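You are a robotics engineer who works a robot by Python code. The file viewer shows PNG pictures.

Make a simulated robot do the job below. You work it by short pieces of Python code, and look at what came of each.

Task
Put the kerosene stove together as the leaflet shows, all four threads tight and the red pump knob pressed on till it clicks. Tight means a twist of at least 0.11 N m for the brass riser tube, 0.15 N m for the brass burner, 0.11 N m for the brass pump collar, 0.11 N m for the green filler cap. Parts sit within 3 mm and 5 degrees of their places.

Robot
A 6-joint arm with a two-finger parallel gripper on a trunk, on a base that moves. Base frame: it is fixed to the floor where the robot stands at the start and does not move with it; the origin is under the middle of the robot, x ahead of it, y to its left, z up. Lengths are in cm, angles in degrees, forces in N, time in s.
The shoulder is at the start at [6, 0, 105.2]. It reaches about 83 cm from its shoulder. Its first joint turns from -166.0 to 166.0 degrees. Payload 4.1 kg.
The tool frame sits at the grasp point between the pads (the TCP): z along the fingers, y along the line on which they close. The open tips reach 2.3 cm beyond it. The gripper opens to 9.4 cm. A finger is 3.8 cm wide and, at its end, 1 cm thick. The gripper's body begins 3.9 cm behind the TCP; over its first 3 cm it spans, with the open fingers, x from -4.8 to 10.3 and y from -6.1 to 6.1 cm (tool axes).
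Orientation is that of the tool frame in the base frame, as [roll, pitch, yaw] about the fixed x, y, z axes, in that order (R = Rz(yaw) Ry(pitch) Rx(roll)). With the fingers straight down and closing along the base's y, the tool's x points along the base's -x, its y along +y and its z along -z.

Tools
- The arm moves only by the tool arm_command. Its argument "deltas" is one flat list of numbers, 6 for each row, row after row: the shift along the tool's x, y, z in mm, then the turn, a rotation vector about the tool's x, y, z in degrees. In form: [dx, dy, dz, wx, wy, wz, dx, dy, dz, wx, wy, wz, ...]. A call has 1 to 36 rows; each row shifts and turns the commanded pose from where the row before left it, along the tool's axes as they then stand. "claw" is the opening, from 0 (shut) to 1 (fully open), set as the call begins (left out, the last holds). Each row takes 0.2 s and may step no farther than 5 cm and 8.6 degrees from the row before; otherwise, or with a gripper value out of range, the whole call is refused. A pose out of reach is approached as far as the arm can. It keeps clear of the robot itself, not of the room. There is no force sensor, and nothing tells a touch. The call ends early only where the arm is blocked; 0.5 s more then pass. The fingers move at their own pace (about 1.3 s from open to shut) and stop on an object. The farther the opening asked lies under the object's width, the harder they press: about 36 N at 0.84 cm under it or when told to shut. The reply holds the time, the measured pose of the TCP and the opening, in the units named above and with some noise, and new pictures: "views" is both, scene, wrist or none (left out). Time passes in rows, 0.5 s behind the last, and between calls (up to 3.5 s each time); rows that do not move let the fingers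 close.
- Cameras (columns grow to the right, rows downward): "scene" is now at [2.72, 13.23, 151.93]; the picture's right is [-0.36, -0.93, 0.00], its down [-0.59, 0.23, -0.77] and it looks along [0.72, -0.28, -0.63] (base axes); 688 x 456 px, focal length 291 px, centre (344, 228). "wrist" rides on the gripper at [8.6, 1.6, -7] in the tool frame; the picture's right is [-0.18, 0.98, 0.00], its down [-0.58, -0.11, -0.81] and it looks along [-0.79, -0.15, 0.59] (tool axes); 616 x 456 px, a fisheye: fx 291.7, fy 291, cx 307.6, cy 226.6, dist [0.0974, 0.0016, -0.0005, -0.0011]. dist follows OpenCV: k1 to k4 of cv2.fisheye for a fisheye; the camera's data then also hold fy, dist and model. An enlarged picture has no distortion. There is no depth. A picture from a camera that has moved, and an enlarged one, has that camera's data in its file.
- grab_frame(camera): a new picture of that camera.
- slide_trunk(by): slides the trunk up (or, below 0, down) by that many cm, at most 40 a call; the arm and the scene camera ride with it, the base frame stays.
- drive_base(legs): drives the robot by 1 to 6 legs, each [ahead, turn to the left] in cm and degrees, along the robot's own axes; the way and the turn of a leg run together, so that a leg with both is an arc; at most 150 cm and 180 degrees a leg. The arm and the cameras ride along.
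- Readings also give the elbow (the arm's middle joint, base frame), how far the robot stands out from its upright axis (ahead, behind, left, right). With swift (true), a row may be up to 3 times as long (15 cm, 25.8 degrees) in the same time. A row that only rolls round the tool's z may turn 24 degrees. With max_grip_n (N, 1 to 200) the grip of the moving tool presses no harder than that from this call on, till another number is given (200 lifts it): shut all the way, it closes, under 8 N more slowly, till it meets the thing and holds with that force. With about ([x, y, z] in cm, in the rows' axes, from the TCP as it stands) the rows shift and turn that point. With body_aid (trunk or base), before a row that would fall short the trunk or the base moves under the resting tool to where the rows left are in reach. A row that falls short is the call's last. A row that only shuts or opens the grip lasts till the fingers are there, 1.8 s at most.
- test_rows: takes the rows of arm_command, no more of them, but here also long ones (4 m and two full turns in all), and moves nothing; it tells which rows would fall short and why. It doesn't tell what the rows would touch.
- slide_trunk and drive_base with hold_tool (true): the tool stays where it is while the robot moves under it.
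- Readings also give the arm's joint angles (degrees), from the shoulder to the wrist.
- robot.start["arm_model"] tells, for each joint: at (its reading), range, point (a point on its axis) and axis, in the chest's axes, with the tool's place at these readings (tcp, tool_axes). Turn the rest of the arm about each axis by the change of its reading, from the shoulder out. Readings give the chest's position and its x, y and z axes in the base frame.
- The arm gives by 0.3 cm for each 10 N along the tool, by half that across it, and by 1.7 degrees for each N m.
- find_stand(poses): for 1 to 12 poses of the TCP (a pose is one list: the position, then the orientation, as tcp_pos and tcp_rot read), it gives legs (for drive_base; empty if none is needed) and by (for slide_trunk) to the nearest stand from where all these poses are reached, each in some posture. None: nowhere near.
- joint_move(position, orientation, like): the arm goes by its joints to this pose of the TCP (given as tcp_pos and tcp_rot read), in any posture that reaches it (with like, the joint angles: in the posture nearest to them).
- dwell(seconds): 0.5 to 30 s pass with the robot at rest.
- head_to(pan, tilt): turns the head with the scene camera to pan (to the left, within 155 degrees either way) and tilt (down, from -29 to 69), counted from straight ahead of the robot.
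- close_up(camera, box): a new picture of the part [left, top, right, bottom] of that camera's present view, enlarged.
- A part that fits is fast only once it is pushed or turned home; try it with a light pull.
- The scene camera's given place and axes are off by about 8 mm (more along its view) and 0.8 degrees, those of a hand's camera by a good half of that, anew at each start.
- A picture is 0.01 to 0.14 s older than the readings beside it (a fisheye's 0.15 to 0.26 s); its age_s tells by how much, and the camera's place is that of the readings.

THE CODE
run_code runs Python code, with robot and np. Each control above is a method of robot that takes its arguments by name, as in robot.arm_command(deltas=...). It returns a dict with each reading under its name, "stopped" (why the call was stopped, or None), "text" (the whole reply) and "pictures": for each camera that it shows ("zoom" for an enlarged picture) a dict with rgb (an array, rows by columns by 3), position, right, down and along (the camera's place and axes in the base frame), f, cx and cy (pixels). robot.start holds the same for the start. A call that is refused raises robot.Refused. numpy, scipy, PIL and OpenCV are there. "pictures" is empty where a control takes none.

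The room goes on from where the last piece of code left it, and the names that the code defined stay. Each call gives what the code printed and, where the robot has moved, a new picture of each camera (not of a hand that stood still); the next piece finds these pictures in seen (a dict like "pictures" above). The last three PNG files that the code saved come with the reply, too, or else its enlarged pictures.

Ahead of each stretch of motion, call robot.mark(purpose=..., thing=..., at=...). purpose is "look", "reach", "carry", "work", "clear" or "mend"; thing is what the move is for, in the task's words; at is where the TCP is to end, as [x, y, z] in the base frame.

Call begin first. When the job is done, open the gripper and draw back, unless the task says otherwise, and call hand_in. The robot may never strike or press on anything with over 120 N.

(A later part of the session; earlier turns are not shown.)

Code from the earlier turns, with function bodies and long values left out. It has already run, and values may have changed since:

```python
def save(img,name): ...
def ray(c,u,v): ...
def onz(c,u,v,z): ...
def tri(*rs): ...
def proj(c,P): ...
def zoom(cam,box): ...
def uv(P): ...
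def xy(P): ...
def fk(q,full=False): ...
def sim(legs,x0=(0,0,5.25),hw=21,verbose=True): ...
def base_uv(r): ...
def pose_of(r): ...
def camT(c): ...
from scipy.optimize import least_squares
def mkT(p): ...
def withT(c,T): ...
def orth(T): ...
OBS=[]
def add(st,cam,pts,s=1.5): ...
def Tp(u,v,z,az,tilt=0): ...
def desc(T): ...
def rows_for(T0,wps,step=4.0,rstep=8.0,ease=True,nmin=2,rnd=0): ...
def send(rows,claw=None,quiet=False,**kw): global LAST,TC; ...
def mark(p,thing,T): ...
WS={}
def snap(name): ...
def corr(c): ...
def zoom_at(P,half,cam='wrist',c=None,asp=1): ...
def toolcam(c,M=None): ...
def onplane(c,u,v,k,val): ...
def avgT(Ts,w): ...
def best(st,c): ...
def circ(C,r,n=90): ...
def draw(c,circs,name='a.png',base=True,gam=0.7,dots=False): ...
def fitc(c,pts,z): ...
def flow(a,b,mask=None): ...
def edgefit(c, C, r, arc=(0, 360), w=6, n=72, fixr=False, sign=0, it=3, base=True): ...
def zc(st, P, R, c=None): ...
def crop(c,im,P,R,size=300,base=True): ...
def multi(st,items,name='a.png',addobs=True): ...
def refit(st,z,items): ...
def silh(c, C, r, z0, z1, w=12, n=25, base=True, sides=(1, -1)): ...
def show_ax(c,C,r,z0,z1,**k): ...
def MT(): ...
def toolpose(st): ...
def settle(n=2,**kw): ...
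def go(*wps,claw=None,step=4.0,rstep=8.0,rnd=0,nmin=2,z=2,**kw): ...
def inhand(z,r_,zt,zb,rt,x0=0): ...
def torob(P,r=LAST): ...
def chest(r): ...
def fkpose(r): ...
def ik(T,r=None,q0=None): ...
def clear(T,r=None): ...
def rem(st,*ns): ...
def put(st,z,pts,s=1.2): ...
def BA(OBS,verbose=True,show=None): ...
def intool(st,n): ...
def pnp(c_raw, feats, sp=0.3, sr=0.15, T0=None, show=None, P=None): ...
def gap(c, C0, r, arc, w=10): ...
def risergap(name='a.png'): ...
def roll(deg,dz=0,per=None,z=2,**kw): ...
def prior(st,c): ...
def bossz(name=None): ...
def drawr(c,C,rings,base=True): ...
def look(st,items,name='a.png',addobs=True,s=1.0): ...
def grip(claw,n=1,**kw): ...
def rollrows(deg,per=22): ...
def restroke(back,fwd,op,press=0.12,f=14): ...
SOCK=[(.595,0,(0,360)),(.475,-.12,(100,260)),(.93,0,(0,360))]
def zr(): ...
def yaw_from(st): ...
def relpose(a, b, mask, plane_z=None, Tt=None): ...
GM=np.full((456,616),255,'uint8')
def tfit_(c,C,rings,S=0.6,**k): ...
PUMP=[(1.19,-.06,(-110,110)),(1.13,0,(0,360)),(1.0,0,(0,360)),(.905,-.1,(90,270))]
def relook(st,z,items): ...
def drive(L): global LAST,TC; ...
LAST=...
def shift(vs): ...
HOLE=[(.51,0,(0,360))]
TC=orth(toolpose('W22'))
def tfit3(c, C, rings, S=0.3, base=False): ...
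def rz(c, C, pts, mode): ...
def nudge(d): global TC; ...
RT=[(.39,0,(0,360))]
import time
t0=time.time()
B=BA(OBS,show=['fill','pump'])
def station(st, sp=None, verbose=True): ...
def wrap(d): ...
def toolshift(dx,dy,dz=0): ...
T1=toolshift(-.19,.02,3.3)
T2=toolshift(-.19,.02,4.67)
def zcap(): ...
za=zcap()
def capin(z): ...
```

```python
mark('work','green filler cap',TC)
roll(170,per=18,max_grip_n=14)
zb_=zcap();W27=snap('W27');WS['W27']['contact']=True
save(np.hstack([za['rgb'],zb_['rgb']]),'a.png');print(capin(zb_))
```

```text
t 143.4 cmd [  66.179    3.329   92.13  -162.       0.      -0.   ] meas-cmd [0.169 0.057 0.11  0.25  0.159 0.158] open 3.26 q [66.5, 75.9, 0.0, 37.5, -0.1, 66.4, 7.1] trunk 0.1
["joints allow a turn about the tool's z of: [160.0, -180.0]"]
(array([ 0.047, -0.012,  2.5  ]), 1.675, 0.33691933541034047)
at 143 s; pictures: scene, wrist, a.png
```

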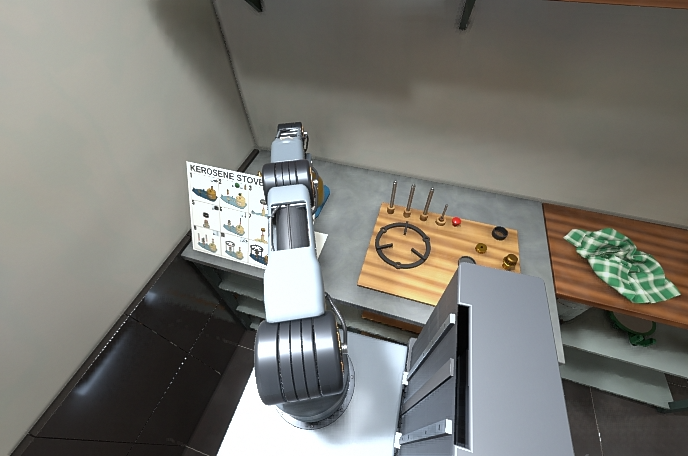

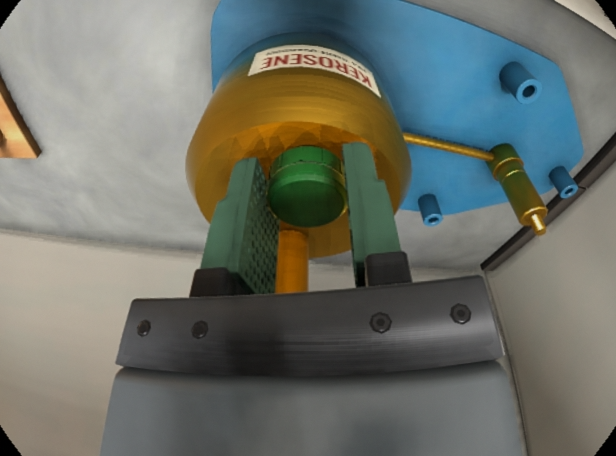

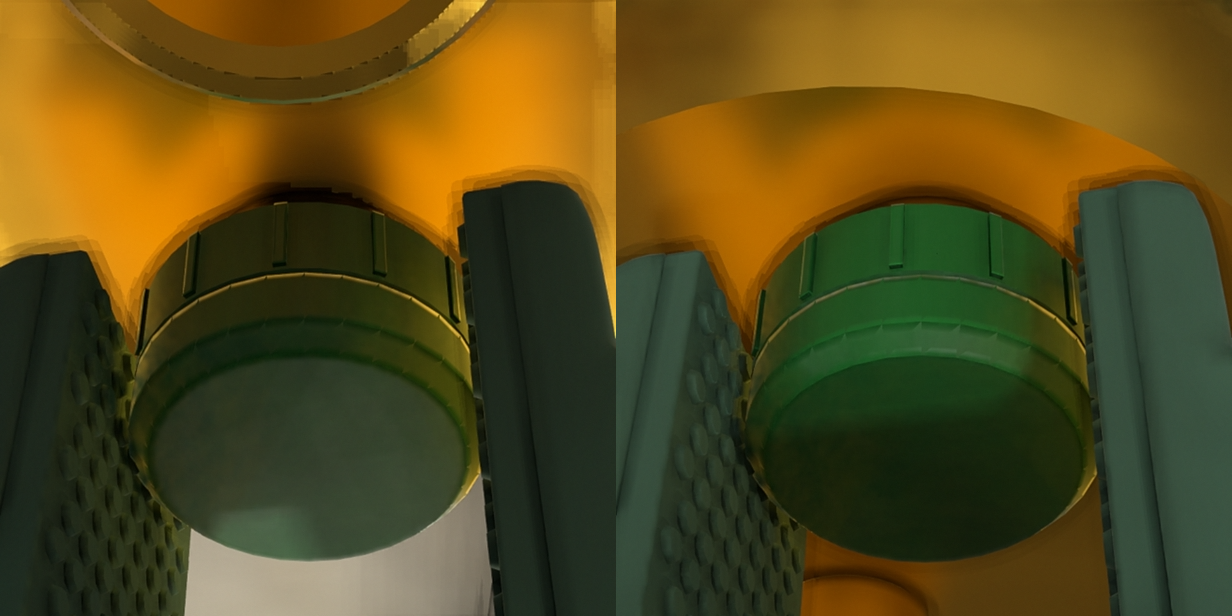

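```python
look('W27',[('sN',SOCK),('sF',SOCK),('sL',SOCK),('rtop',RT)],'b.png');station('W27');print('neck in tool',intool('W27','fill'))
send(np.vstack([[[0,0,1.2,0,0,0]],rollrows(161,18),np.zeros((2,6))]))
zc_=zcap();W28=snap('W28');WS['W28']['contact']=True
look('W28',[('sN',SOCK),('pump',PUMP),('rtop',RT)],'c.png');station('W28');print('neck in tool',intool('W28','fill'),capin(zc_))
save(np.hstack([zb_['rgb'],zc_['rgb']]),'a.png')
```

```text
sN [62.99  18.136 82.238] moved [0.177 0.127] score 0.76
sF [77.843 17.522 82.191] moved [0.246 0.076] score 0.89
sL [70.973 30.666 82.238] moved [0.278 0.162] score 0.97
rtop [70.603 22.109 88.277] moved [0.239 0.121] score 0.88
W27 tool-cmd [0.098 0.058 0.058 0.383 0.145 0.059] res {'sN': [-1.7, 0.3], 'sF': [-0.2, -0.6], 'sL': [0.9, -1.2], 'rtop': [1.1, 0.8]}
neck in tool [-0.028 -0.041  1.93 ]
t 146.1 cmd [66.179  3.329 92.01  37.     0.    -0.   ] meas-cmd [ 0.145 -0.006  0.19   0.15   0.2   -0.099] open 3.26 q [66.5, 76.1, 0.0, 37.2, 0.0, 66.6, 168.2] trunk 0.1
["joints allow a turn about the tool's z of: [0.0, -340.0]"]
sN [62.98  18.068 82.238] moved [0.167 0.059] score 0.98
pump [72.967  3.058 93.89 ] moved [ 0.023 -0.042] score 0.84
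rtop [69.813 21.326 88.277] moved [-0.55  -0.662] score 0.00
W28 tool-cmd [ 0.346  0.534  0.711 -0.035  0.176 -0.067] res {'sN': [101.2, 41.4], 'pump': [-3.1, 0.4], 'rtop': [-0.5, -59.2]}
neck in tool [-0.471  0.273  2.463] (array([ 0.049, -0.009,  2.5  ]), 1.675, 0.46103926917599825)
at 146 s; pictures: scene, wrist, b.png, c.png, a.png
```

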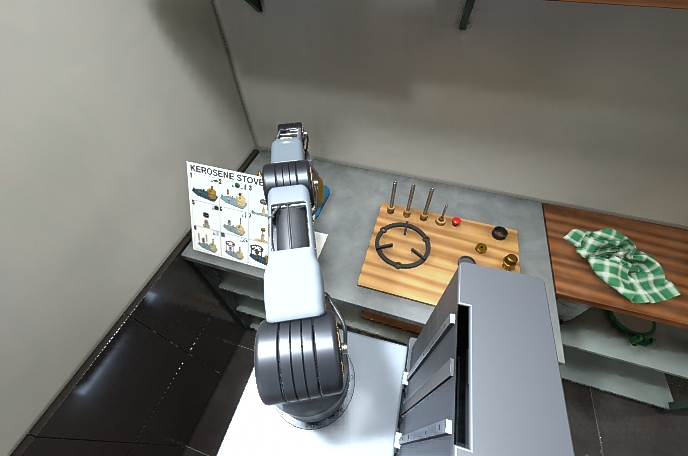

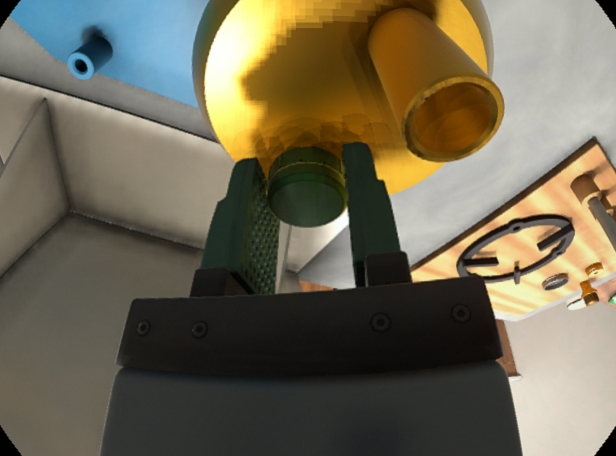

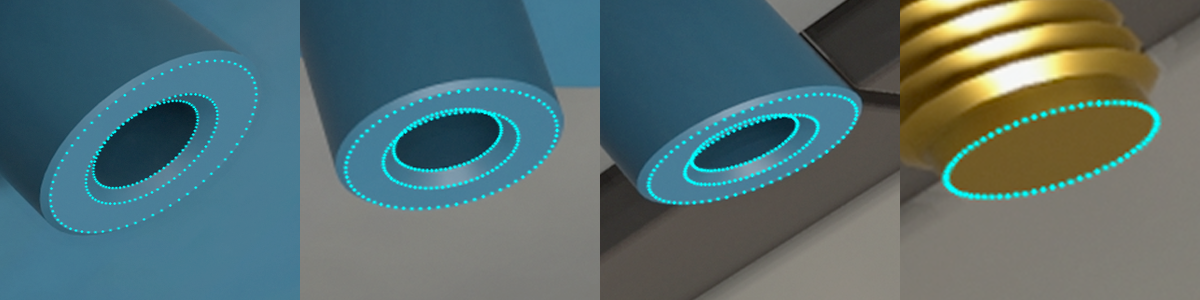

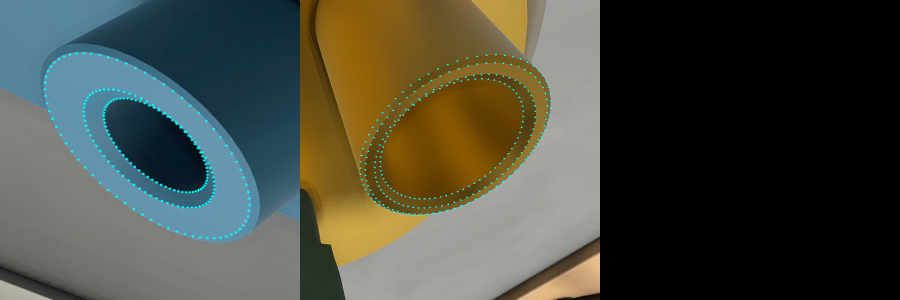

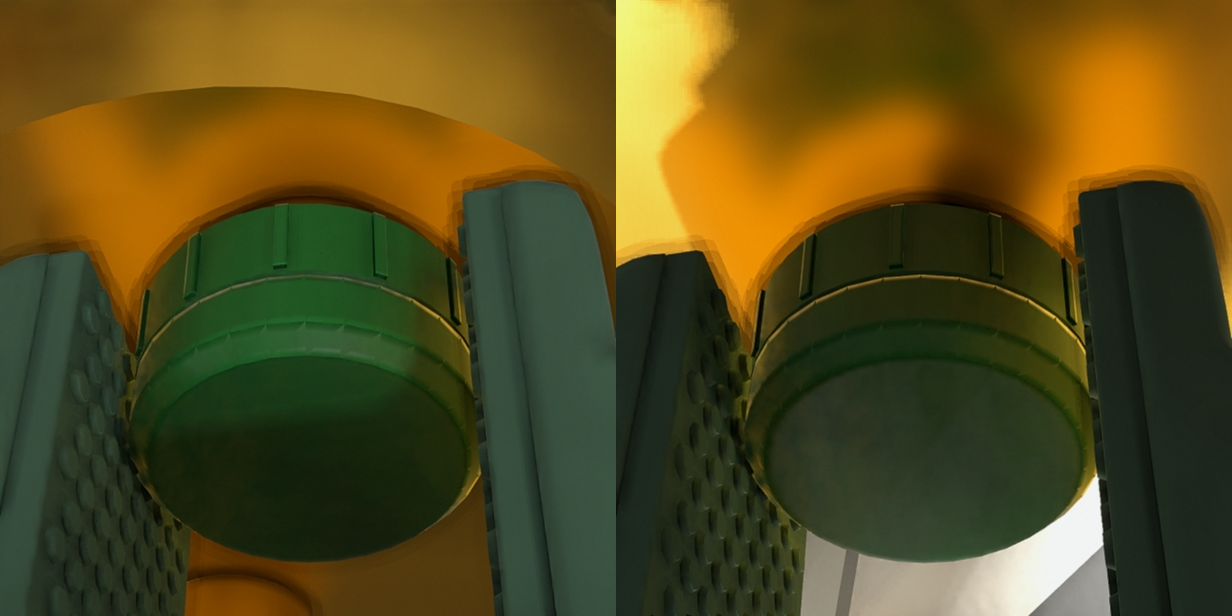

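```python
_look=look
def look(st,items,name='b.png',**k):
    B['CP'].pop(st,None);b=best(st,WS[st]['cam']);ok=[]
    for it in items:
        p=proj(b,xy(it[2]) if len(it)>2 else B['P'][it[0]])[0]
        if 14<p[0]<602 and 14<p[1]<440: ok.append(it)
        else: print(it[0],'out of view')
    return _look(st,ok,name,**k)
rem('W28','rtop');station('W28');print('neck in tool',intool('W28','fill'))
send(np.vstack([np.zeros((1,6)),rollrows(-336)]),claw=4.4/9.4,quiet=True)
send(np.vstack([np.zeros((1,6)),[[0,0,1.0,0,0,0]],np.zeros((1,6))]),claw=0,max_grip_n=14)
za=zcap();roll(175,per=18);zb_=zcap()
W29=snap('W29');WS['W29']['contact']=True
look('W29',[('sN',SOCK),('sF',SOCK),('sL',SOCK),('rtop',RT)],None);station('W29');print('neck in tool',intool('W29','fill'),capin(za),capin(zb_))
save(np.hstack([za['rgb'],zb_['rgb']]),'a.png')
```

```text
W28 tool-cmd [ 0.129  0.006  0.137  0.376 -0.003 -0.05 ] res {'sN': [-0.3, 2.4], 'pump': [0.2, -1.8]}
neck in tool [ 0.026 -0.012  1.889]
["joints allow a turn about the tool's z of: [340.0, 0.0]"]
t 152.4 cmd [66.179  3.329 91.91  13.     0.    -0.   ] meas-cmd [ 0.115  0.102 -0.02  -0.15  -0.022  0.097] open 3.28 q [66.5, 76.4, 0.0, 37.2, 0.0, 66.4, -167.6] trunk 0.1
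["joints allow a turn about the tool's z of: [340.0, 0.0]"]
t 155.1 cmd [  66.179    3.329   91.91  -162.       0.      -0.   ] meas-cmd [ 0.069 -0.053 -0.14  -0.35   0.282 -0.225] open 3.28 q [66.5, 76.3, 0.0, 37.4, -0.2, 66.2, 7.7] trunk 0.1
["joints allow a turn about the tool's z of: [160.0, -180.0]"]
sN [62.901 18.005 82.238] moved [ 0.088 -0.004] score 0.81
sF [77.72  17.4   82.191] moved [ 0.123 -0.045] score 0.90
sL [70.824 30.418 82.238] moved [ 0.128 -0.086] score 0.99
rtop [70.456 21.939 88.277] moved [ 0.092 -0.048] score 0.91
W29 tool-cmd [ 0.062  0.059 -0.153 -0.119  0.172 -0.12 ] res {'sN': [-1.7, 0.3], 'sF': [0.1, -1.2], 'sL': [2.1, -0.1], 'rtop': [0.3, 0.7]}
neck in tool [-0.064 -0.048  1.499] (array([-0.047, -0.022,  2.5  ]), 1.675, 0.6668100612885624) (array([-0.066, -0.005,  2.5  ]), 1.675, 0.4533321008030389)
at 155 s; pictures: scene, wrist, a.png
```

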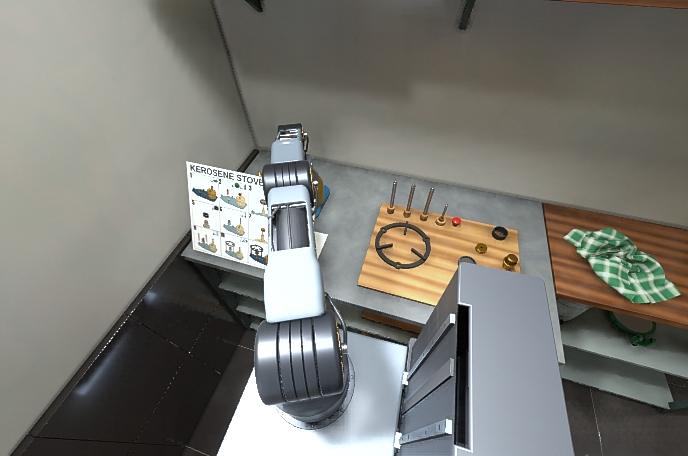

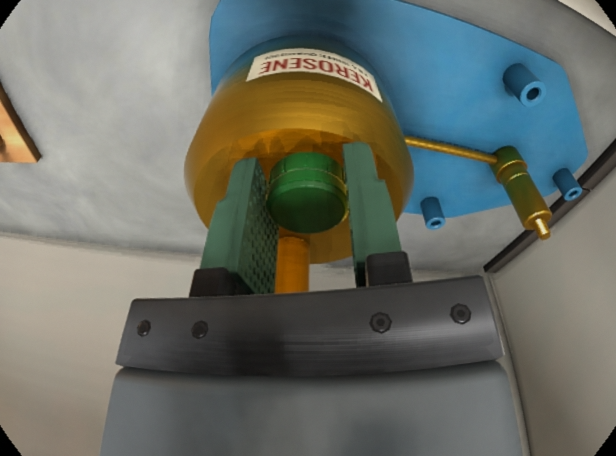

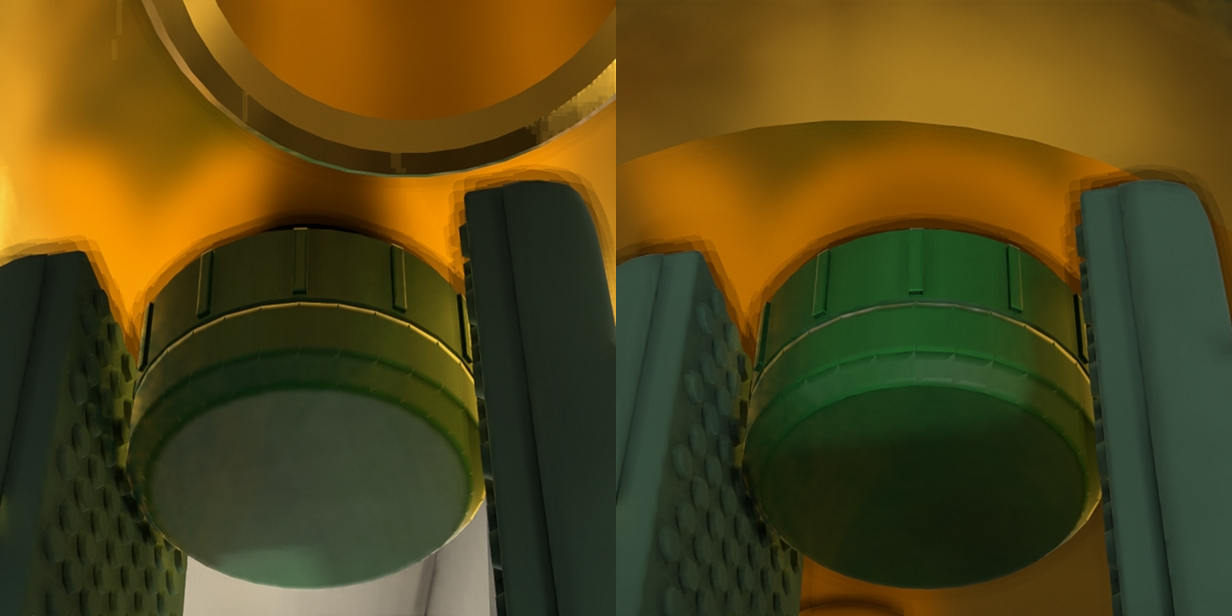

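```python
send(np.vstack([rollrows(161,16),np.zeros((2,6))]))
zc_=zcap();W30=snap('W30');WS['W30']['contact']=True
look('W30',[('sN',SOCK),('pump',PUMP)],None);station('W30');print('neck in tool',intool('W30','fill'),gap(toolcam(zc_),[0,0,2.2],1.675,(-60,60),w=10))
save(np.hstack([zb_['rgb'],zc_['rgb']]),'a.png')
```

```text
t 158.0 cmd [66.179  3.329 91.91  37.     0.    -0.   ] meas-cmd [ 0.063  0.017 -0.12  -0.35  -0.06   0.08 ] open 3.28 q [66.5, 76.5, 0.0, 37.1, 0.1, 66.4, 168.6] trunk 0.1
["joints allow a turn about the tool's z of: [0.0, -340.0]"]
sN [62.753 18.139 82.238] moved [-0.06  0.13] score 0.90
pump [72.843  3.019 93.89 ] moved [-0.1  -0.08] score 0.70
W30 tool-cmd [ 0.144  0.017 -0.241 -0.188 -0.086  0.098] res {'sN': [-0.1, 1.1], 'pump': [0.1, -1.1]}
neck in tool [ 0.006 -0.008  1.411] (array([ 0.   , -0.017,  2.204]), 0.375144466185269)
at 158 s; pictures: scene, wrist, a.png
```

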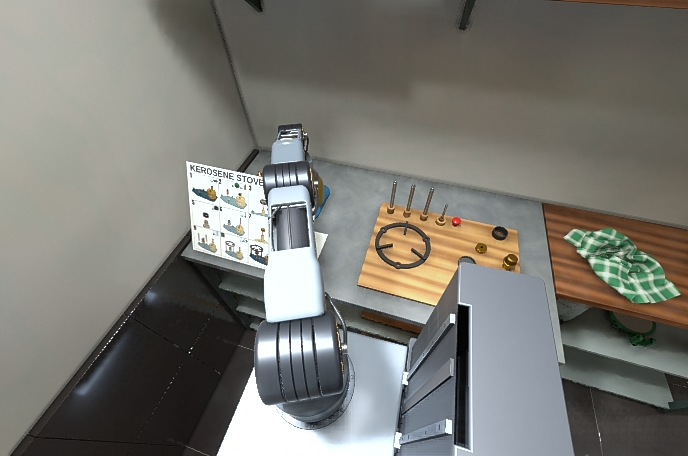

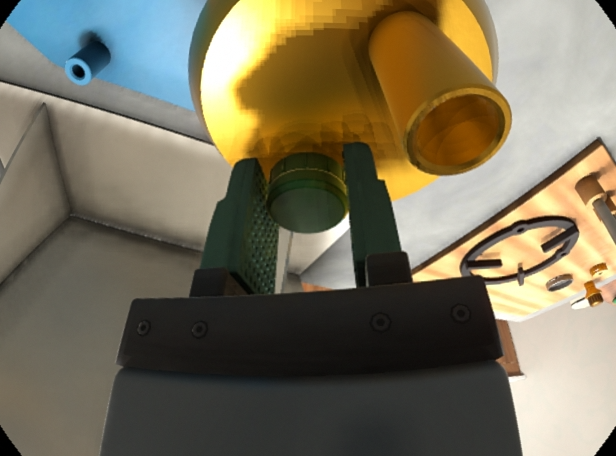

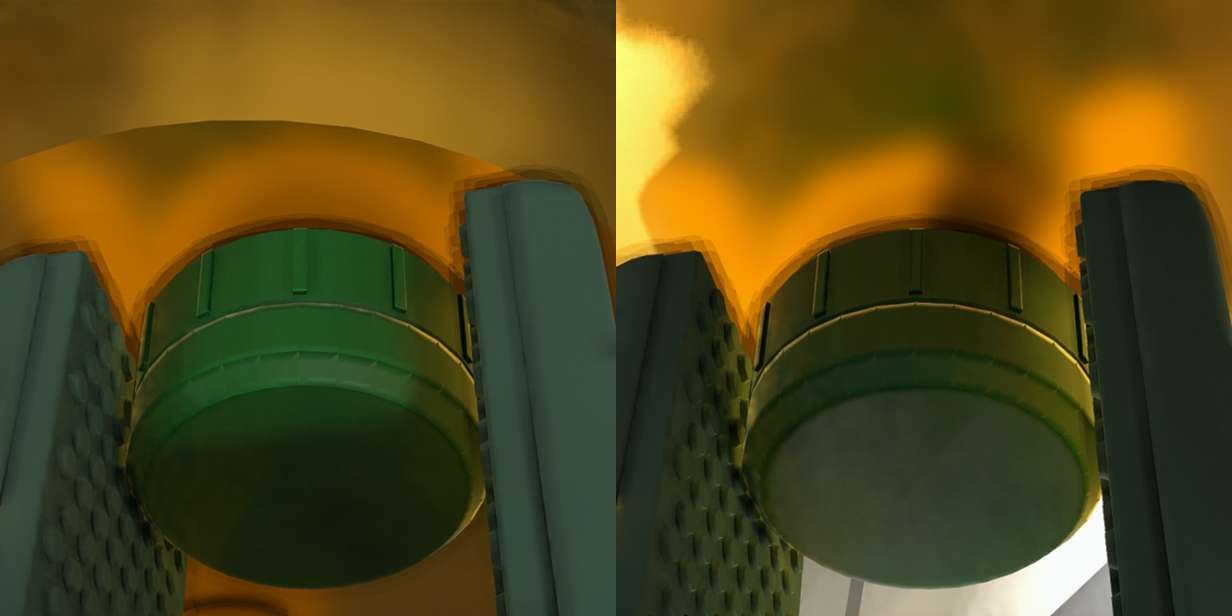

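```python
send(np.vstack([np.zeros((1,6)),rollrows(-336)]),claw=4.4/9.4,quiet=True)
send(np.vstack([np.zeros((1,6)),[[0,0,1.2,0,0,0]],np.zeros((1,6))]),claw=0,max_grip_n=14)
za=zcap();roll(175,per=16);zb_=zcap()
W31=snap('W31');WS['W31']['contact']=True
look('W31',[('sN',SOCK),('sF',SOCK),('sL',SOCK),('rtop',RT)],None);station('W31');print('neck in tool',intool('W31','fill'),gap(toolcam(zb_),[0,0,2.4],1.675,(-60,60),w=14))
save(np.hstack([za['rgb'],zb_['rgb']]),'a.png')
```

```text
["joints allow a turn about the tool's z of: [340.0, 0.0]"]
t 164.2 cmd [66.179  3.329 91.79  13.     0.    -0.   ] meas-cmd [ 0.039  0.055  0.05   0.05   0.068 -0.292] open 3.33 q [66.5, 76.6, 0.0, 36.9, -0.3, 66.6, -167.5] trunk 0.1
["joints allow a turn about the tool's z of: [340.0, 0.0]"]
t 167.2 cmd [  66.179    3.329   91.79  -162.       0.      -0.   ] meas-cmd [ 0.048  0.065  0.02  -0.35   0.095  0.03 ] open 3.33 q [66.5, 76.6, 0.0, 37.0, 0.0, 66.3, 7.6] trunk 0.1
["joints allow a turn about the tool's z of: [160.0, -180.0]"]
sN [62.826 18.103 82.238] moved [0.013 0.094] score 0.78
sF [77.72  17.623 82.191] moved [0.123 0.178] score 0.88
sL [70.731 30.703 82.238] moved [0.036 0.199] score 0.96
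rtop [70.415 22.16  88.277] moved [0.051 0.173] score 0.88
W31 tool-cmd [ 0.132  0.044 -0.126 -0.42  -0.069  0.041] res {'sN': [0.7, 0.5], 'sF': [-0.8, -1.7], 'sL': [-0.5, -0.1], 'rtop': [0.3, 0.8]}
neck in tool [-0.006 -0.019  1.405] (array([ 0.   , -0.021,  2.305]), 0.29386068263831466)
at 167 s; pictures: scene, wrist, a.png
```

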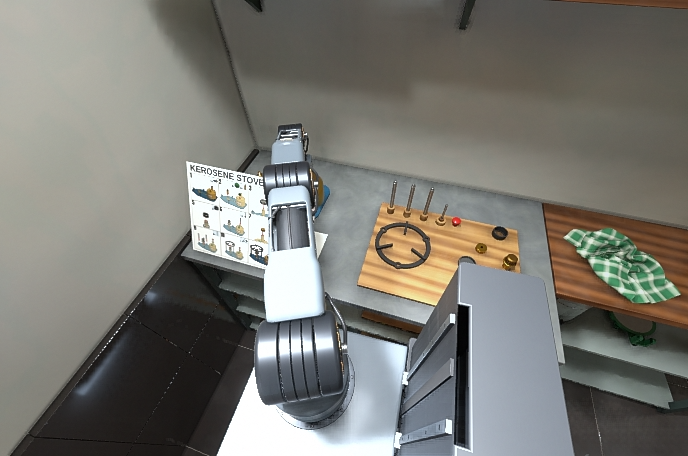

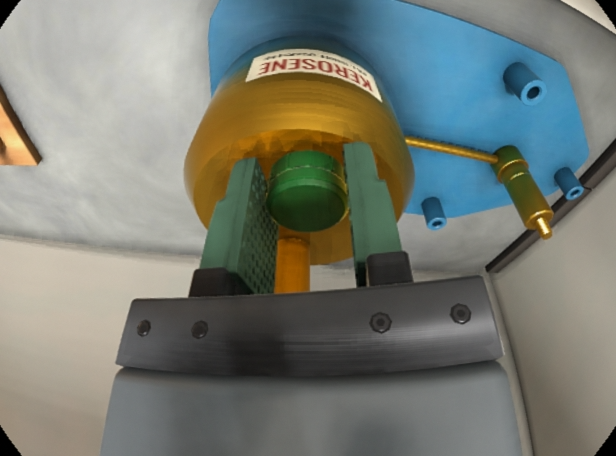

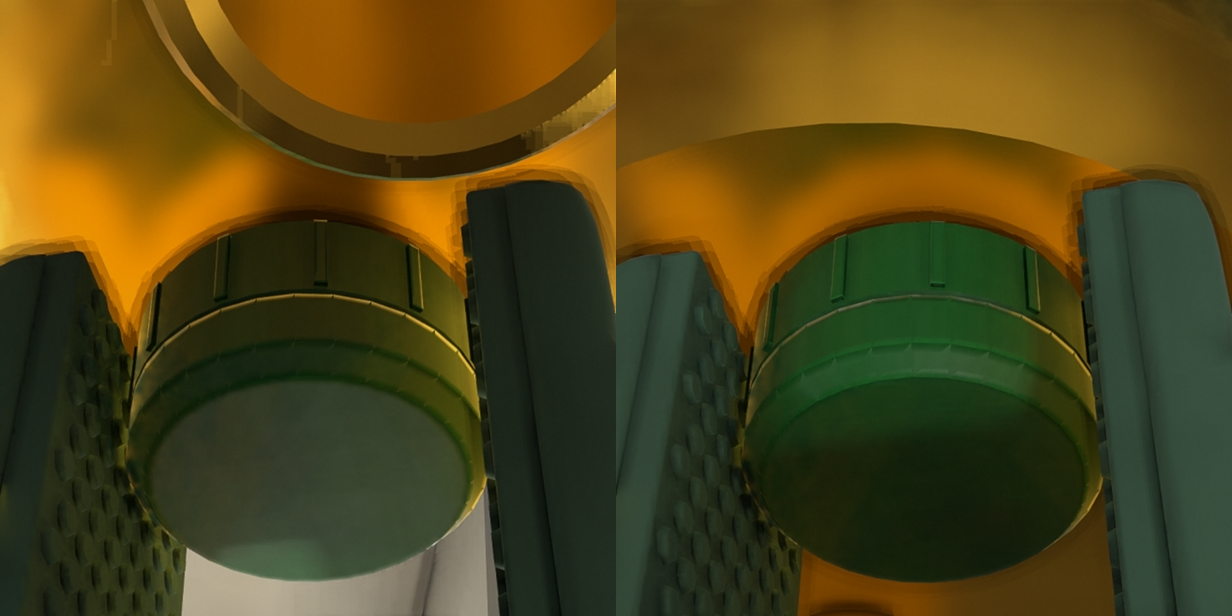

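```python
send(np.vstack([[[0,0,1.0,0,0,0]],rollrows(161,14),np.zeros((2,6))]))
zc_=zcap();W32=snap('W32');WS['W32']['contact']=True
look('W32',[('sN',SOCK),('pump',PUMP)],None);station('W32');print('neck in tool',intool('W32','fill'),gap(toolcam(zc_),[0,0,2.3],1.675,(-60,60),w=10))
save(np.hstack([zb_['rgb'],zc_['rgb']]),'a.png')
```

```text
t 170.4 cmd [66.179  3.329 91.69  37.     0.    -0.   ] meas-cmd [ 0.071  0.037 -0.01  -0.25   0.08   0.06 ] open 3.33 q [66.6, 76.6, 0.0, 37.2, 0.0, 66.1, 168.5] trunk 0.1
["joints allow a turn about the tool's z of: [0.0, -340.0]"]
sN [62.812 18.125 82.238] moved [-0.002  0.116] score 0.96
pump [72.912  3.124 93.89 ] moved [-0.031  0.024] score 0.87
W32 tool-cmd [ 0.149  0.005 -0.081 -0.12   0.064  0.004] res {'sN': [0.0, 0.6], 'pump': [0.1, -0.5]}
neck in tool [ 0.008 -0.024  1.351] (array([ 0.   , -0.019,  2.298]), 0.4139844285666144)
at 170 s; pictures: scene, wrist, a.png
```

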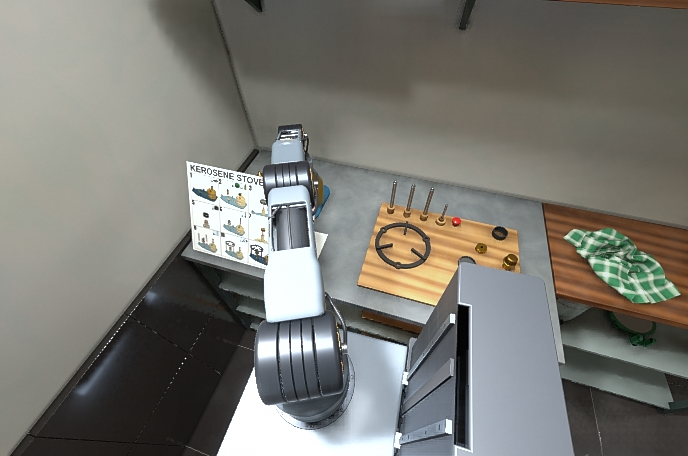

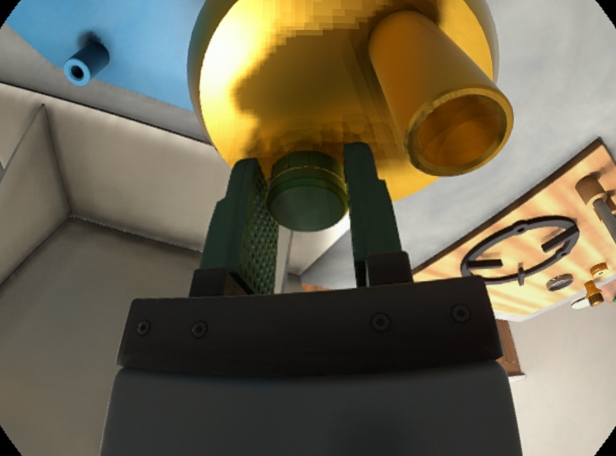

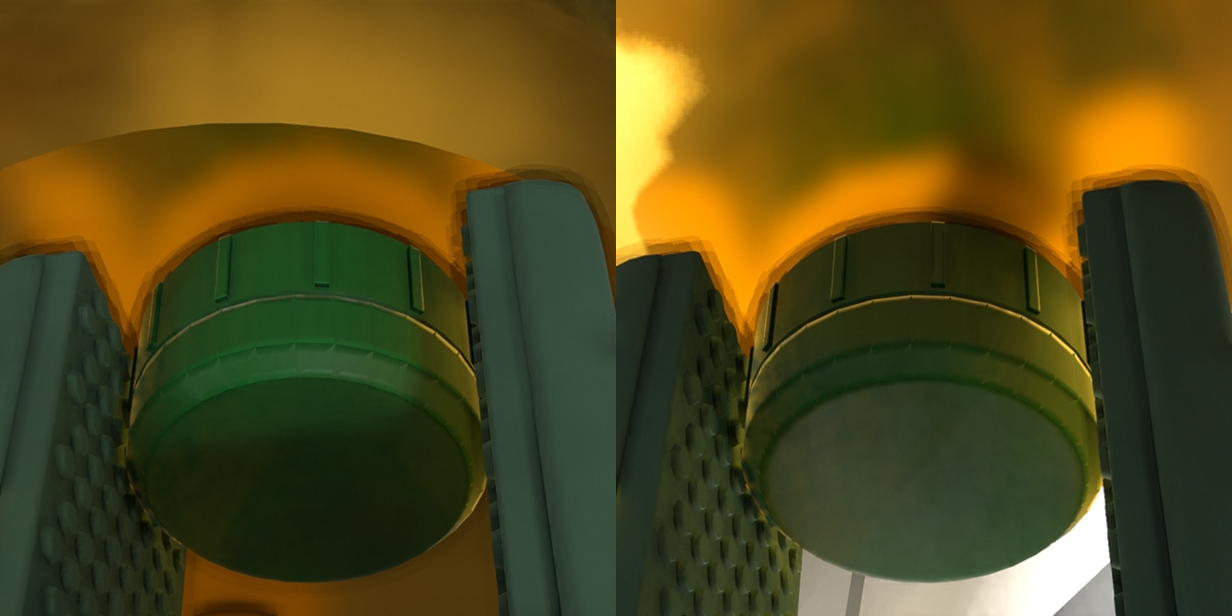

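```python
send(np.vstack([np.zeros((1,6)),rollrows(-200)]),claw=4.4/9.4,quiet=True)
send(np.vstack([np.zeros((1,6)),[[0,0,0.4,0,0,0]],np.zeros((1,6))]),claw=0,max_grip_n=18)
za=zcap();send(np.vstack([rollrows(70,14),rollrows(22,5),np.zeros((2,6))]));zb_=zcap()
W33=snap('W33');WS['W33']['contact']=True
look('W33',[('sN',SOCK),('sF',SOCK),('sL',SOCK),('rtop',RT)],'b.png');station('W33');print('neck in tool',intool('W33','fill'),gap(toolcam(zb_),[0,0,2.3],1.675,(-60,60),w=14))
save(np.hstack([za['rgb'],zb_['rgb']]),'a.png')
```

```text
["joints allow a turn about the tool's z of: [200.0, -140.0]"]
t 175.4 cmd [  66.179    3.329   91.65  -123.       0.      -0.   ] meas-cmd [ 0.075 -0.012 -0.11   0.15  -0.054 -0.084] open 3.28 q [66.6, 76.6, 0.0, 37.3, -0.1, 66.1, -31.7] trunk 0.1
["joints allow a turn about the tool's z of: [200.0, -140.0]"]
t 178.3 cmd [ 66.179   3.329  91.65  145.      0.     -0.   ] meas-cmd [-0.02   0.15  -0.04   0.35  -0.082  0.057] open 3.32 q [66.5, 76.7, 0.0, 37.1, 0.1, 66.2, 59.9] trunk 0.1
["joints allow a turn about the tool's z of: [110.0, -230.0]"]
sN out of view
sL out of view
rtop out of view
sF [77.77  17.47  82.191] moved [0.173 0.025] score 0.84
W33 tool-cmd [-0.022  0.182 -0.217  0.359 -0.1    0.162] res {'sF': [-0.1, -0.2]}
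neck in tool [-0.225 -0.034  1.174] (array([0.   , 0.108, 2.122]), 0.31789543021649147)
at 178 s; pictures: scene, wrist, b.png, a.png
```

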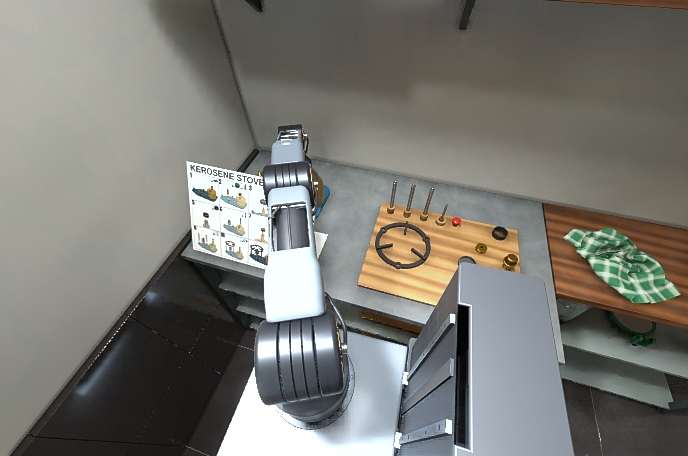

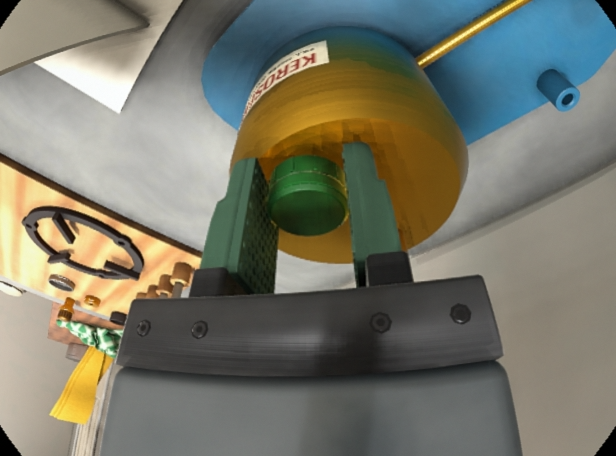

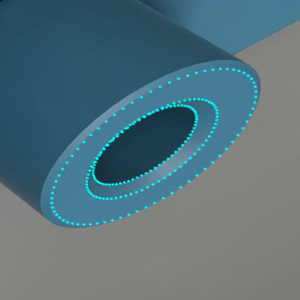

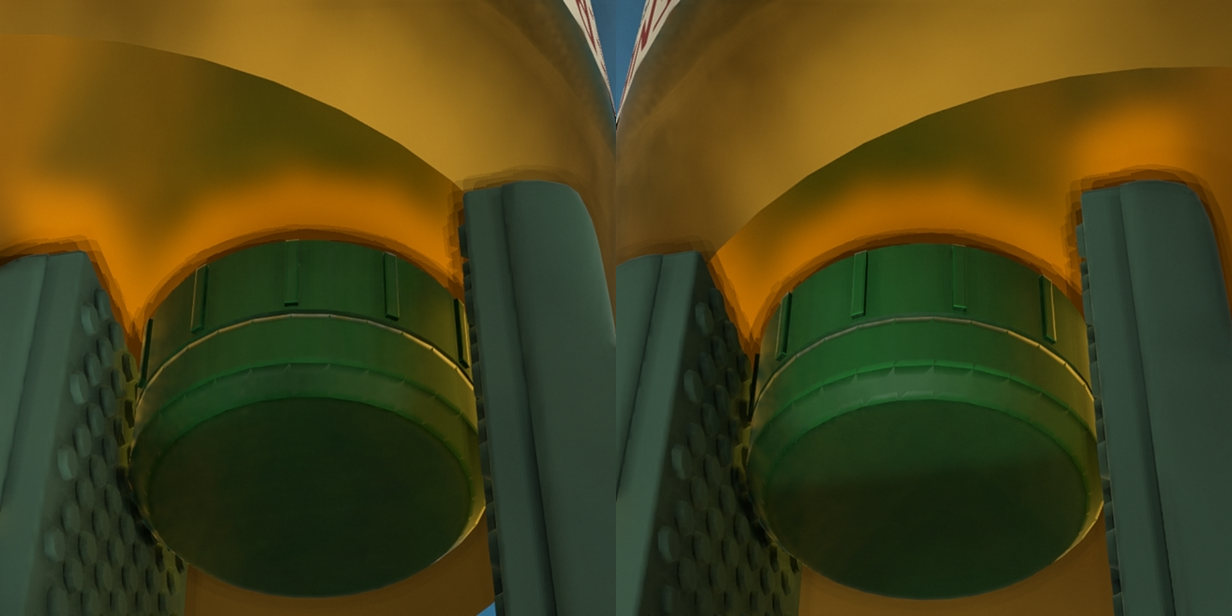

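```python
def release(op,plane=80.5):
    r0=LAST;Wa=robot.grab_frame(camera='wrist')['pictures']['wrist'];r1=grip(op/9.4,n=2);Wb=robot.grab_frame(camera='wrist')['pictures']['wrist']
    print('spring-back: joint',round(r1['joint angles'][6]-r0['joint angles'][6],2),'tcp yaw',round(r0['tcp_rot'][2]-r1['tcp_rot'][2],2),'picture',relpose(Wa,Wb,GM,plane))
mark('clear','green filler cap',TC)
release(5.0)
W34=snap('W34')
look('W34',[('sF',SOCK),('hR',HOLE),('hN',HOLE),('hL',HOLE)],'b.png');station('W34');print('neck in tool',intool('W34','fill'))
```

```text
t 179.5 cmd [ 66.179   3.329  91.65  145.      0.     -0.   ] meas-cmd [-0.07   0.035 -0.14  -0.25  -0.163  0.115] open 5.01 q [66.5, 76.4, 0.0, 37.7, 0.1, 65.9, 60.4] trunk 0.1
["joints allow a turn about the tool's z of: [110.0, -230.0]"]
spring-back: joint 0.5 tcp yaw 0.6 picture (array([-0.07 , -0.119,  0.002,  0.004, -0.033,  0.854]), 132, np.float64(0.12833461857022144))
sF [77.656 17.561 82.191] moved [0.059 0.115] score 0.83
hR [ 62.915 -42.386  80.118] moved [-0.021  0.03 ] score 1.48
hN [ 50.135 -35.031  80.143] moved [-0.064  0.098] score 1.54
hL [ 62.851 -27.611  80.152] moved [-0.024  0.15 ] score 1.48
W34 tool-cmd [-0.015 -0.057 -0.135 -0.062 -0.099  0.097] res {'sF': [-0.2, -0.5], 'hR': [-0.3, -1.2], 'hN': [1.7, 0.3], 'hL': [-1.2, 1.4]}
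neck in tool [-0.082  0.16   1.257]
at 180 s; pictures: scene, wrist, b.png
```

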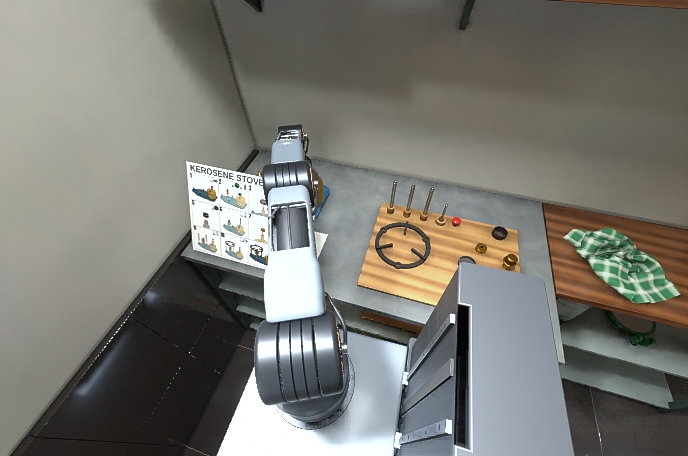

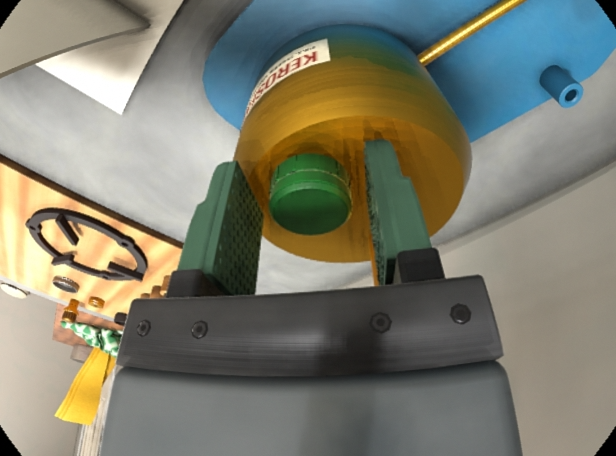

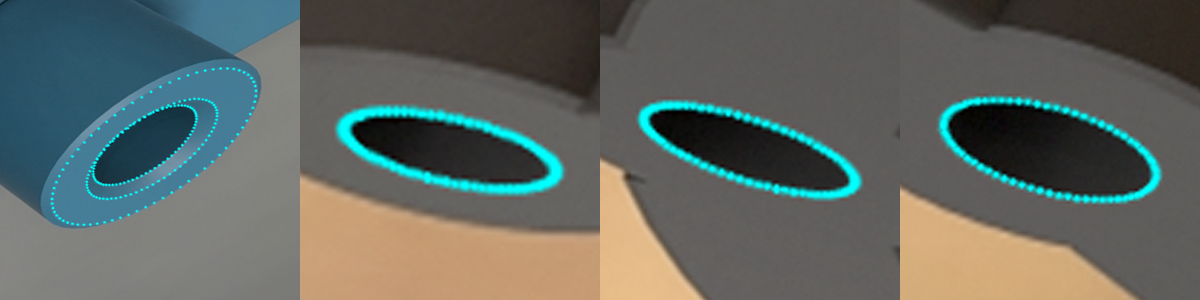

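```python
CU=uv(B['P']['cup'])
mark('reach','grey spirit cup',Tp(CU[0],CU[1],81.85,-125))
go(Tp(66.2,3.3,97.5,145),Tp(67.5,-4,100.5,152),Tp(67,-22,100.5,170),Tp(59,-48,96,178),Tp(CU[0],CU[1],88.5,180),rnd=1,z=3,step=4.3)
W35=snap('W35')
CUPH=[(.553,0,(0,360))]
look('W35',[('cup',CUPH),('hR',HOLE),('hL',HOLE),('rodh',[(1.76,0,(-100,100))])],'b.png');station('W35')
z35=zc('W35',CU,4.2);save(z35['rgb'],'a.png');print(intool('W35','cup'))
```

```text
t 184.0 cmd [ 56.726 -55.945  88.5   180.     -0.      0.   ] meas-cmd [-0.14  -0.323 -0.21   0.05  -0.1   -0.3  ] open 5.01 q [125.8, 65.9, 0.0, 65.1, -0.4, 48.8, -33.7] trunk 0.1
["joints allow a turn about the tool's z of: [200.0, -130.0]"]
hL out of view
cup [ 56.758 -55.91   79.604] moved [0.032 0.035] score 0.79
hR [ 63.056 -42.23   80.118] moved [0.119 0.185] score 1.15
rodh [ 72.445 -46.192  80.821] moved [0.275 0.144] score 0.84
W35 tool-cmd [-0.003 -0.202 -0.336  0.038 -0.121 -0.212] res {'cup': [-0.0, 0.4], 'hR': [-0.3, 0.2], 'rodh': [0.3, -1.3]}
[-0.021  0.233  8.56 ]
at 184 s; pictures: scene, wrist, b.png, a.png
```

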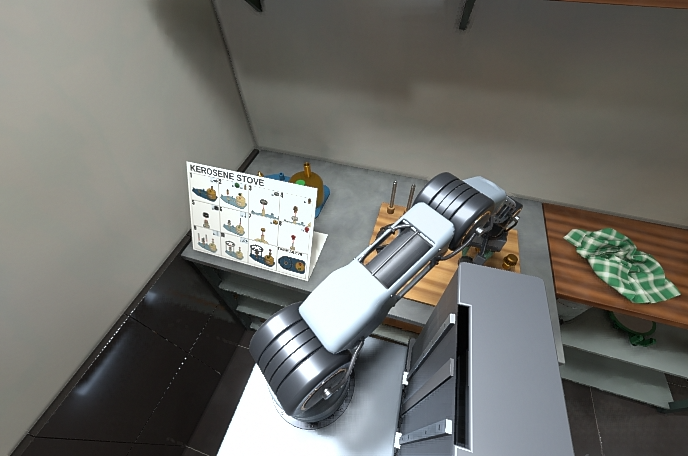

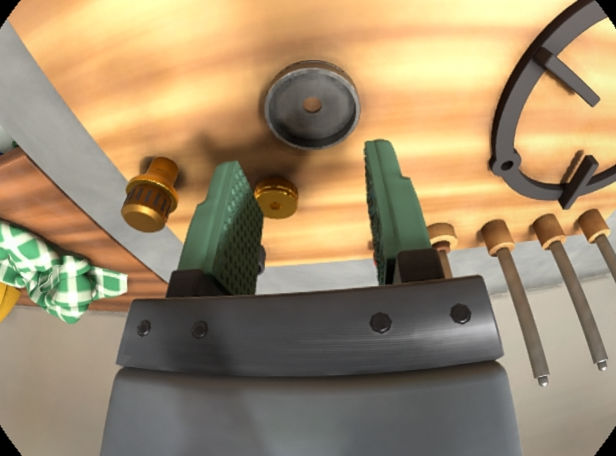

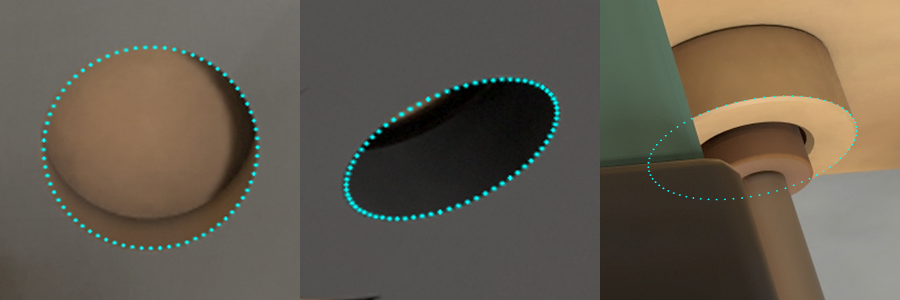

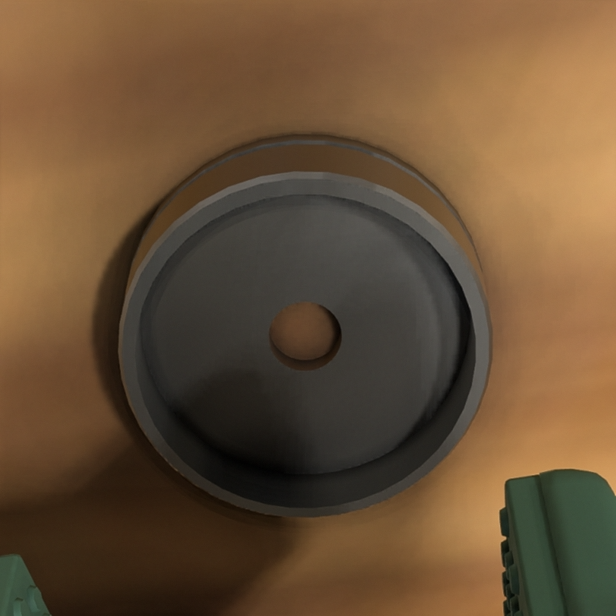

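```python
nudge([0,-0.2,-0.3,0,-0.07,-0.2])
b=best('W35',z35);CU=uv(B['P']['cup'])
for z_ in (80.2,80.5,80.8):
    C,r_,e=fitc(b,[(118,345),(135,420),(200,487),(300,517),(400,495),(470,425),(492,345),(470,255),(400,190),(310,172),(200,203),(140,268)],z_);print(uv(C),r_,e)
C,r_,e=fitc(b,[(160,203),(230,150),(305,134),(380,150),(450,203)],79.35);print(uv(C),r_,CU)
z35b=zoom('wrist',[105,140,205,245]);z35c=zoom('wrist',[240,160,320,240])
save(np.hstack([z35b['rgb'],z35c['rgb']]),'a.png')
```

```text
[ 56.865 -55.968  80.2  ] 2.7868691362698828 0.021103142750697877
[ 56.682 -55.935  80.5  ] 2.7306954538370047 0.020677776082482682
[ 56.499 -55.902  80.8  ] 2.674521771400957 0.020252409414266072
[ 56.766 -55.981  79.35 ] 2.7762915698047737 [ 56.726 -55.945  79.604]
at 184 s; pictures: a.png
```

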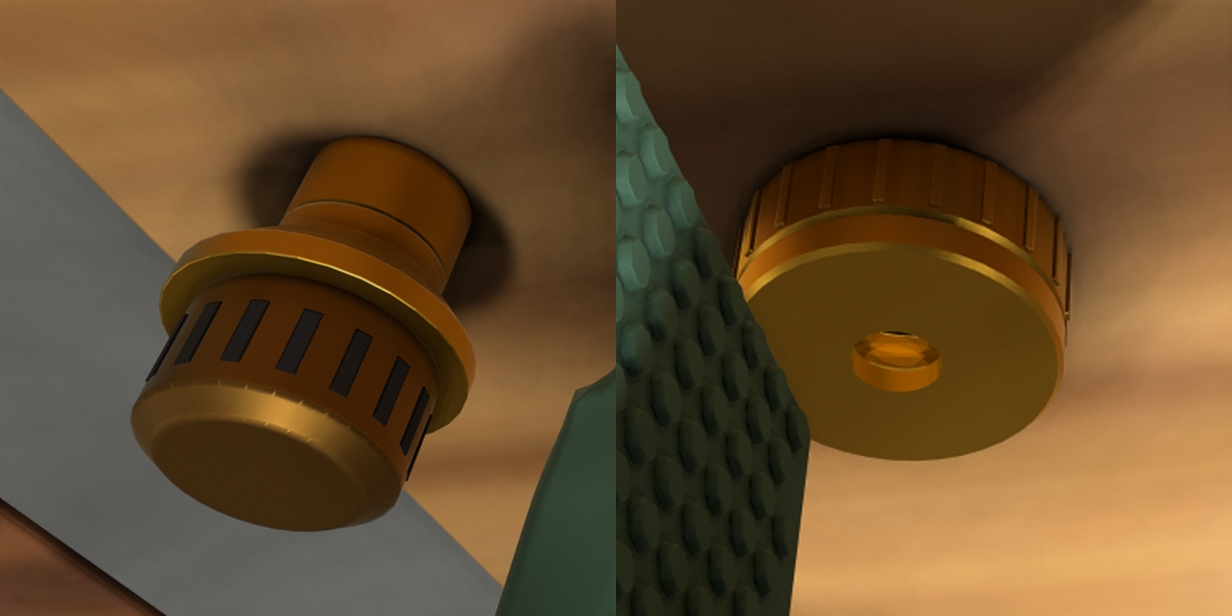

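```python
put('W35',z35b,dict(burner=(264,474)),2.5);put('W35',z35c,dict(collar=(281,361)),1.5)
go(Tp(CU[0]+.01,CU[1],84.5,-150),Tp(CU[0]+.01,CU[1],81.88,-140),claw=7.3/9.4,step=2.0,z=3)
W36=snap('W36')
look('W36',[('cup',CUPH),('hR',HOLE),('hN',HOLE)],'b.png');station('W36');print(intool('W36','cup'))
```

```text
t 186.1 cmd [  56.736  -55.945   81.88  -140.      -0.       0.   ] meas-cmd [-0.009  0.001  0.18  -0.05   0.089  0.205] open 7.33 q [125.7, 74.3, 0.0, 60.2, 0.1, 45.5, -73.9] trunk 0.1
["joints allow a turn about the tool's z of: [240.0, -90.0]"]
cup [ 56.749 -56.069  79.604] moved [ 0.023 -0.124] score 1.19
hR [ 63.075 -42.489  80.118] moved [ 0.138 -0.074] score 0.19
hN [ 50.264 -35.479  80.143] moved [ 0.064 -0.35 ] score 1.70
W36 tool-cmd [-0.077  0.133  0.166  0.047 -0.096  0.116] res {'cup': [-0.5, 0.7], 'hR': [0.8, -6.7], 'hN': [0.5, 2.3]}
[ 0.034 -0.151  2.442]
at 186 s; pictures: scene, wrist, b.png
```

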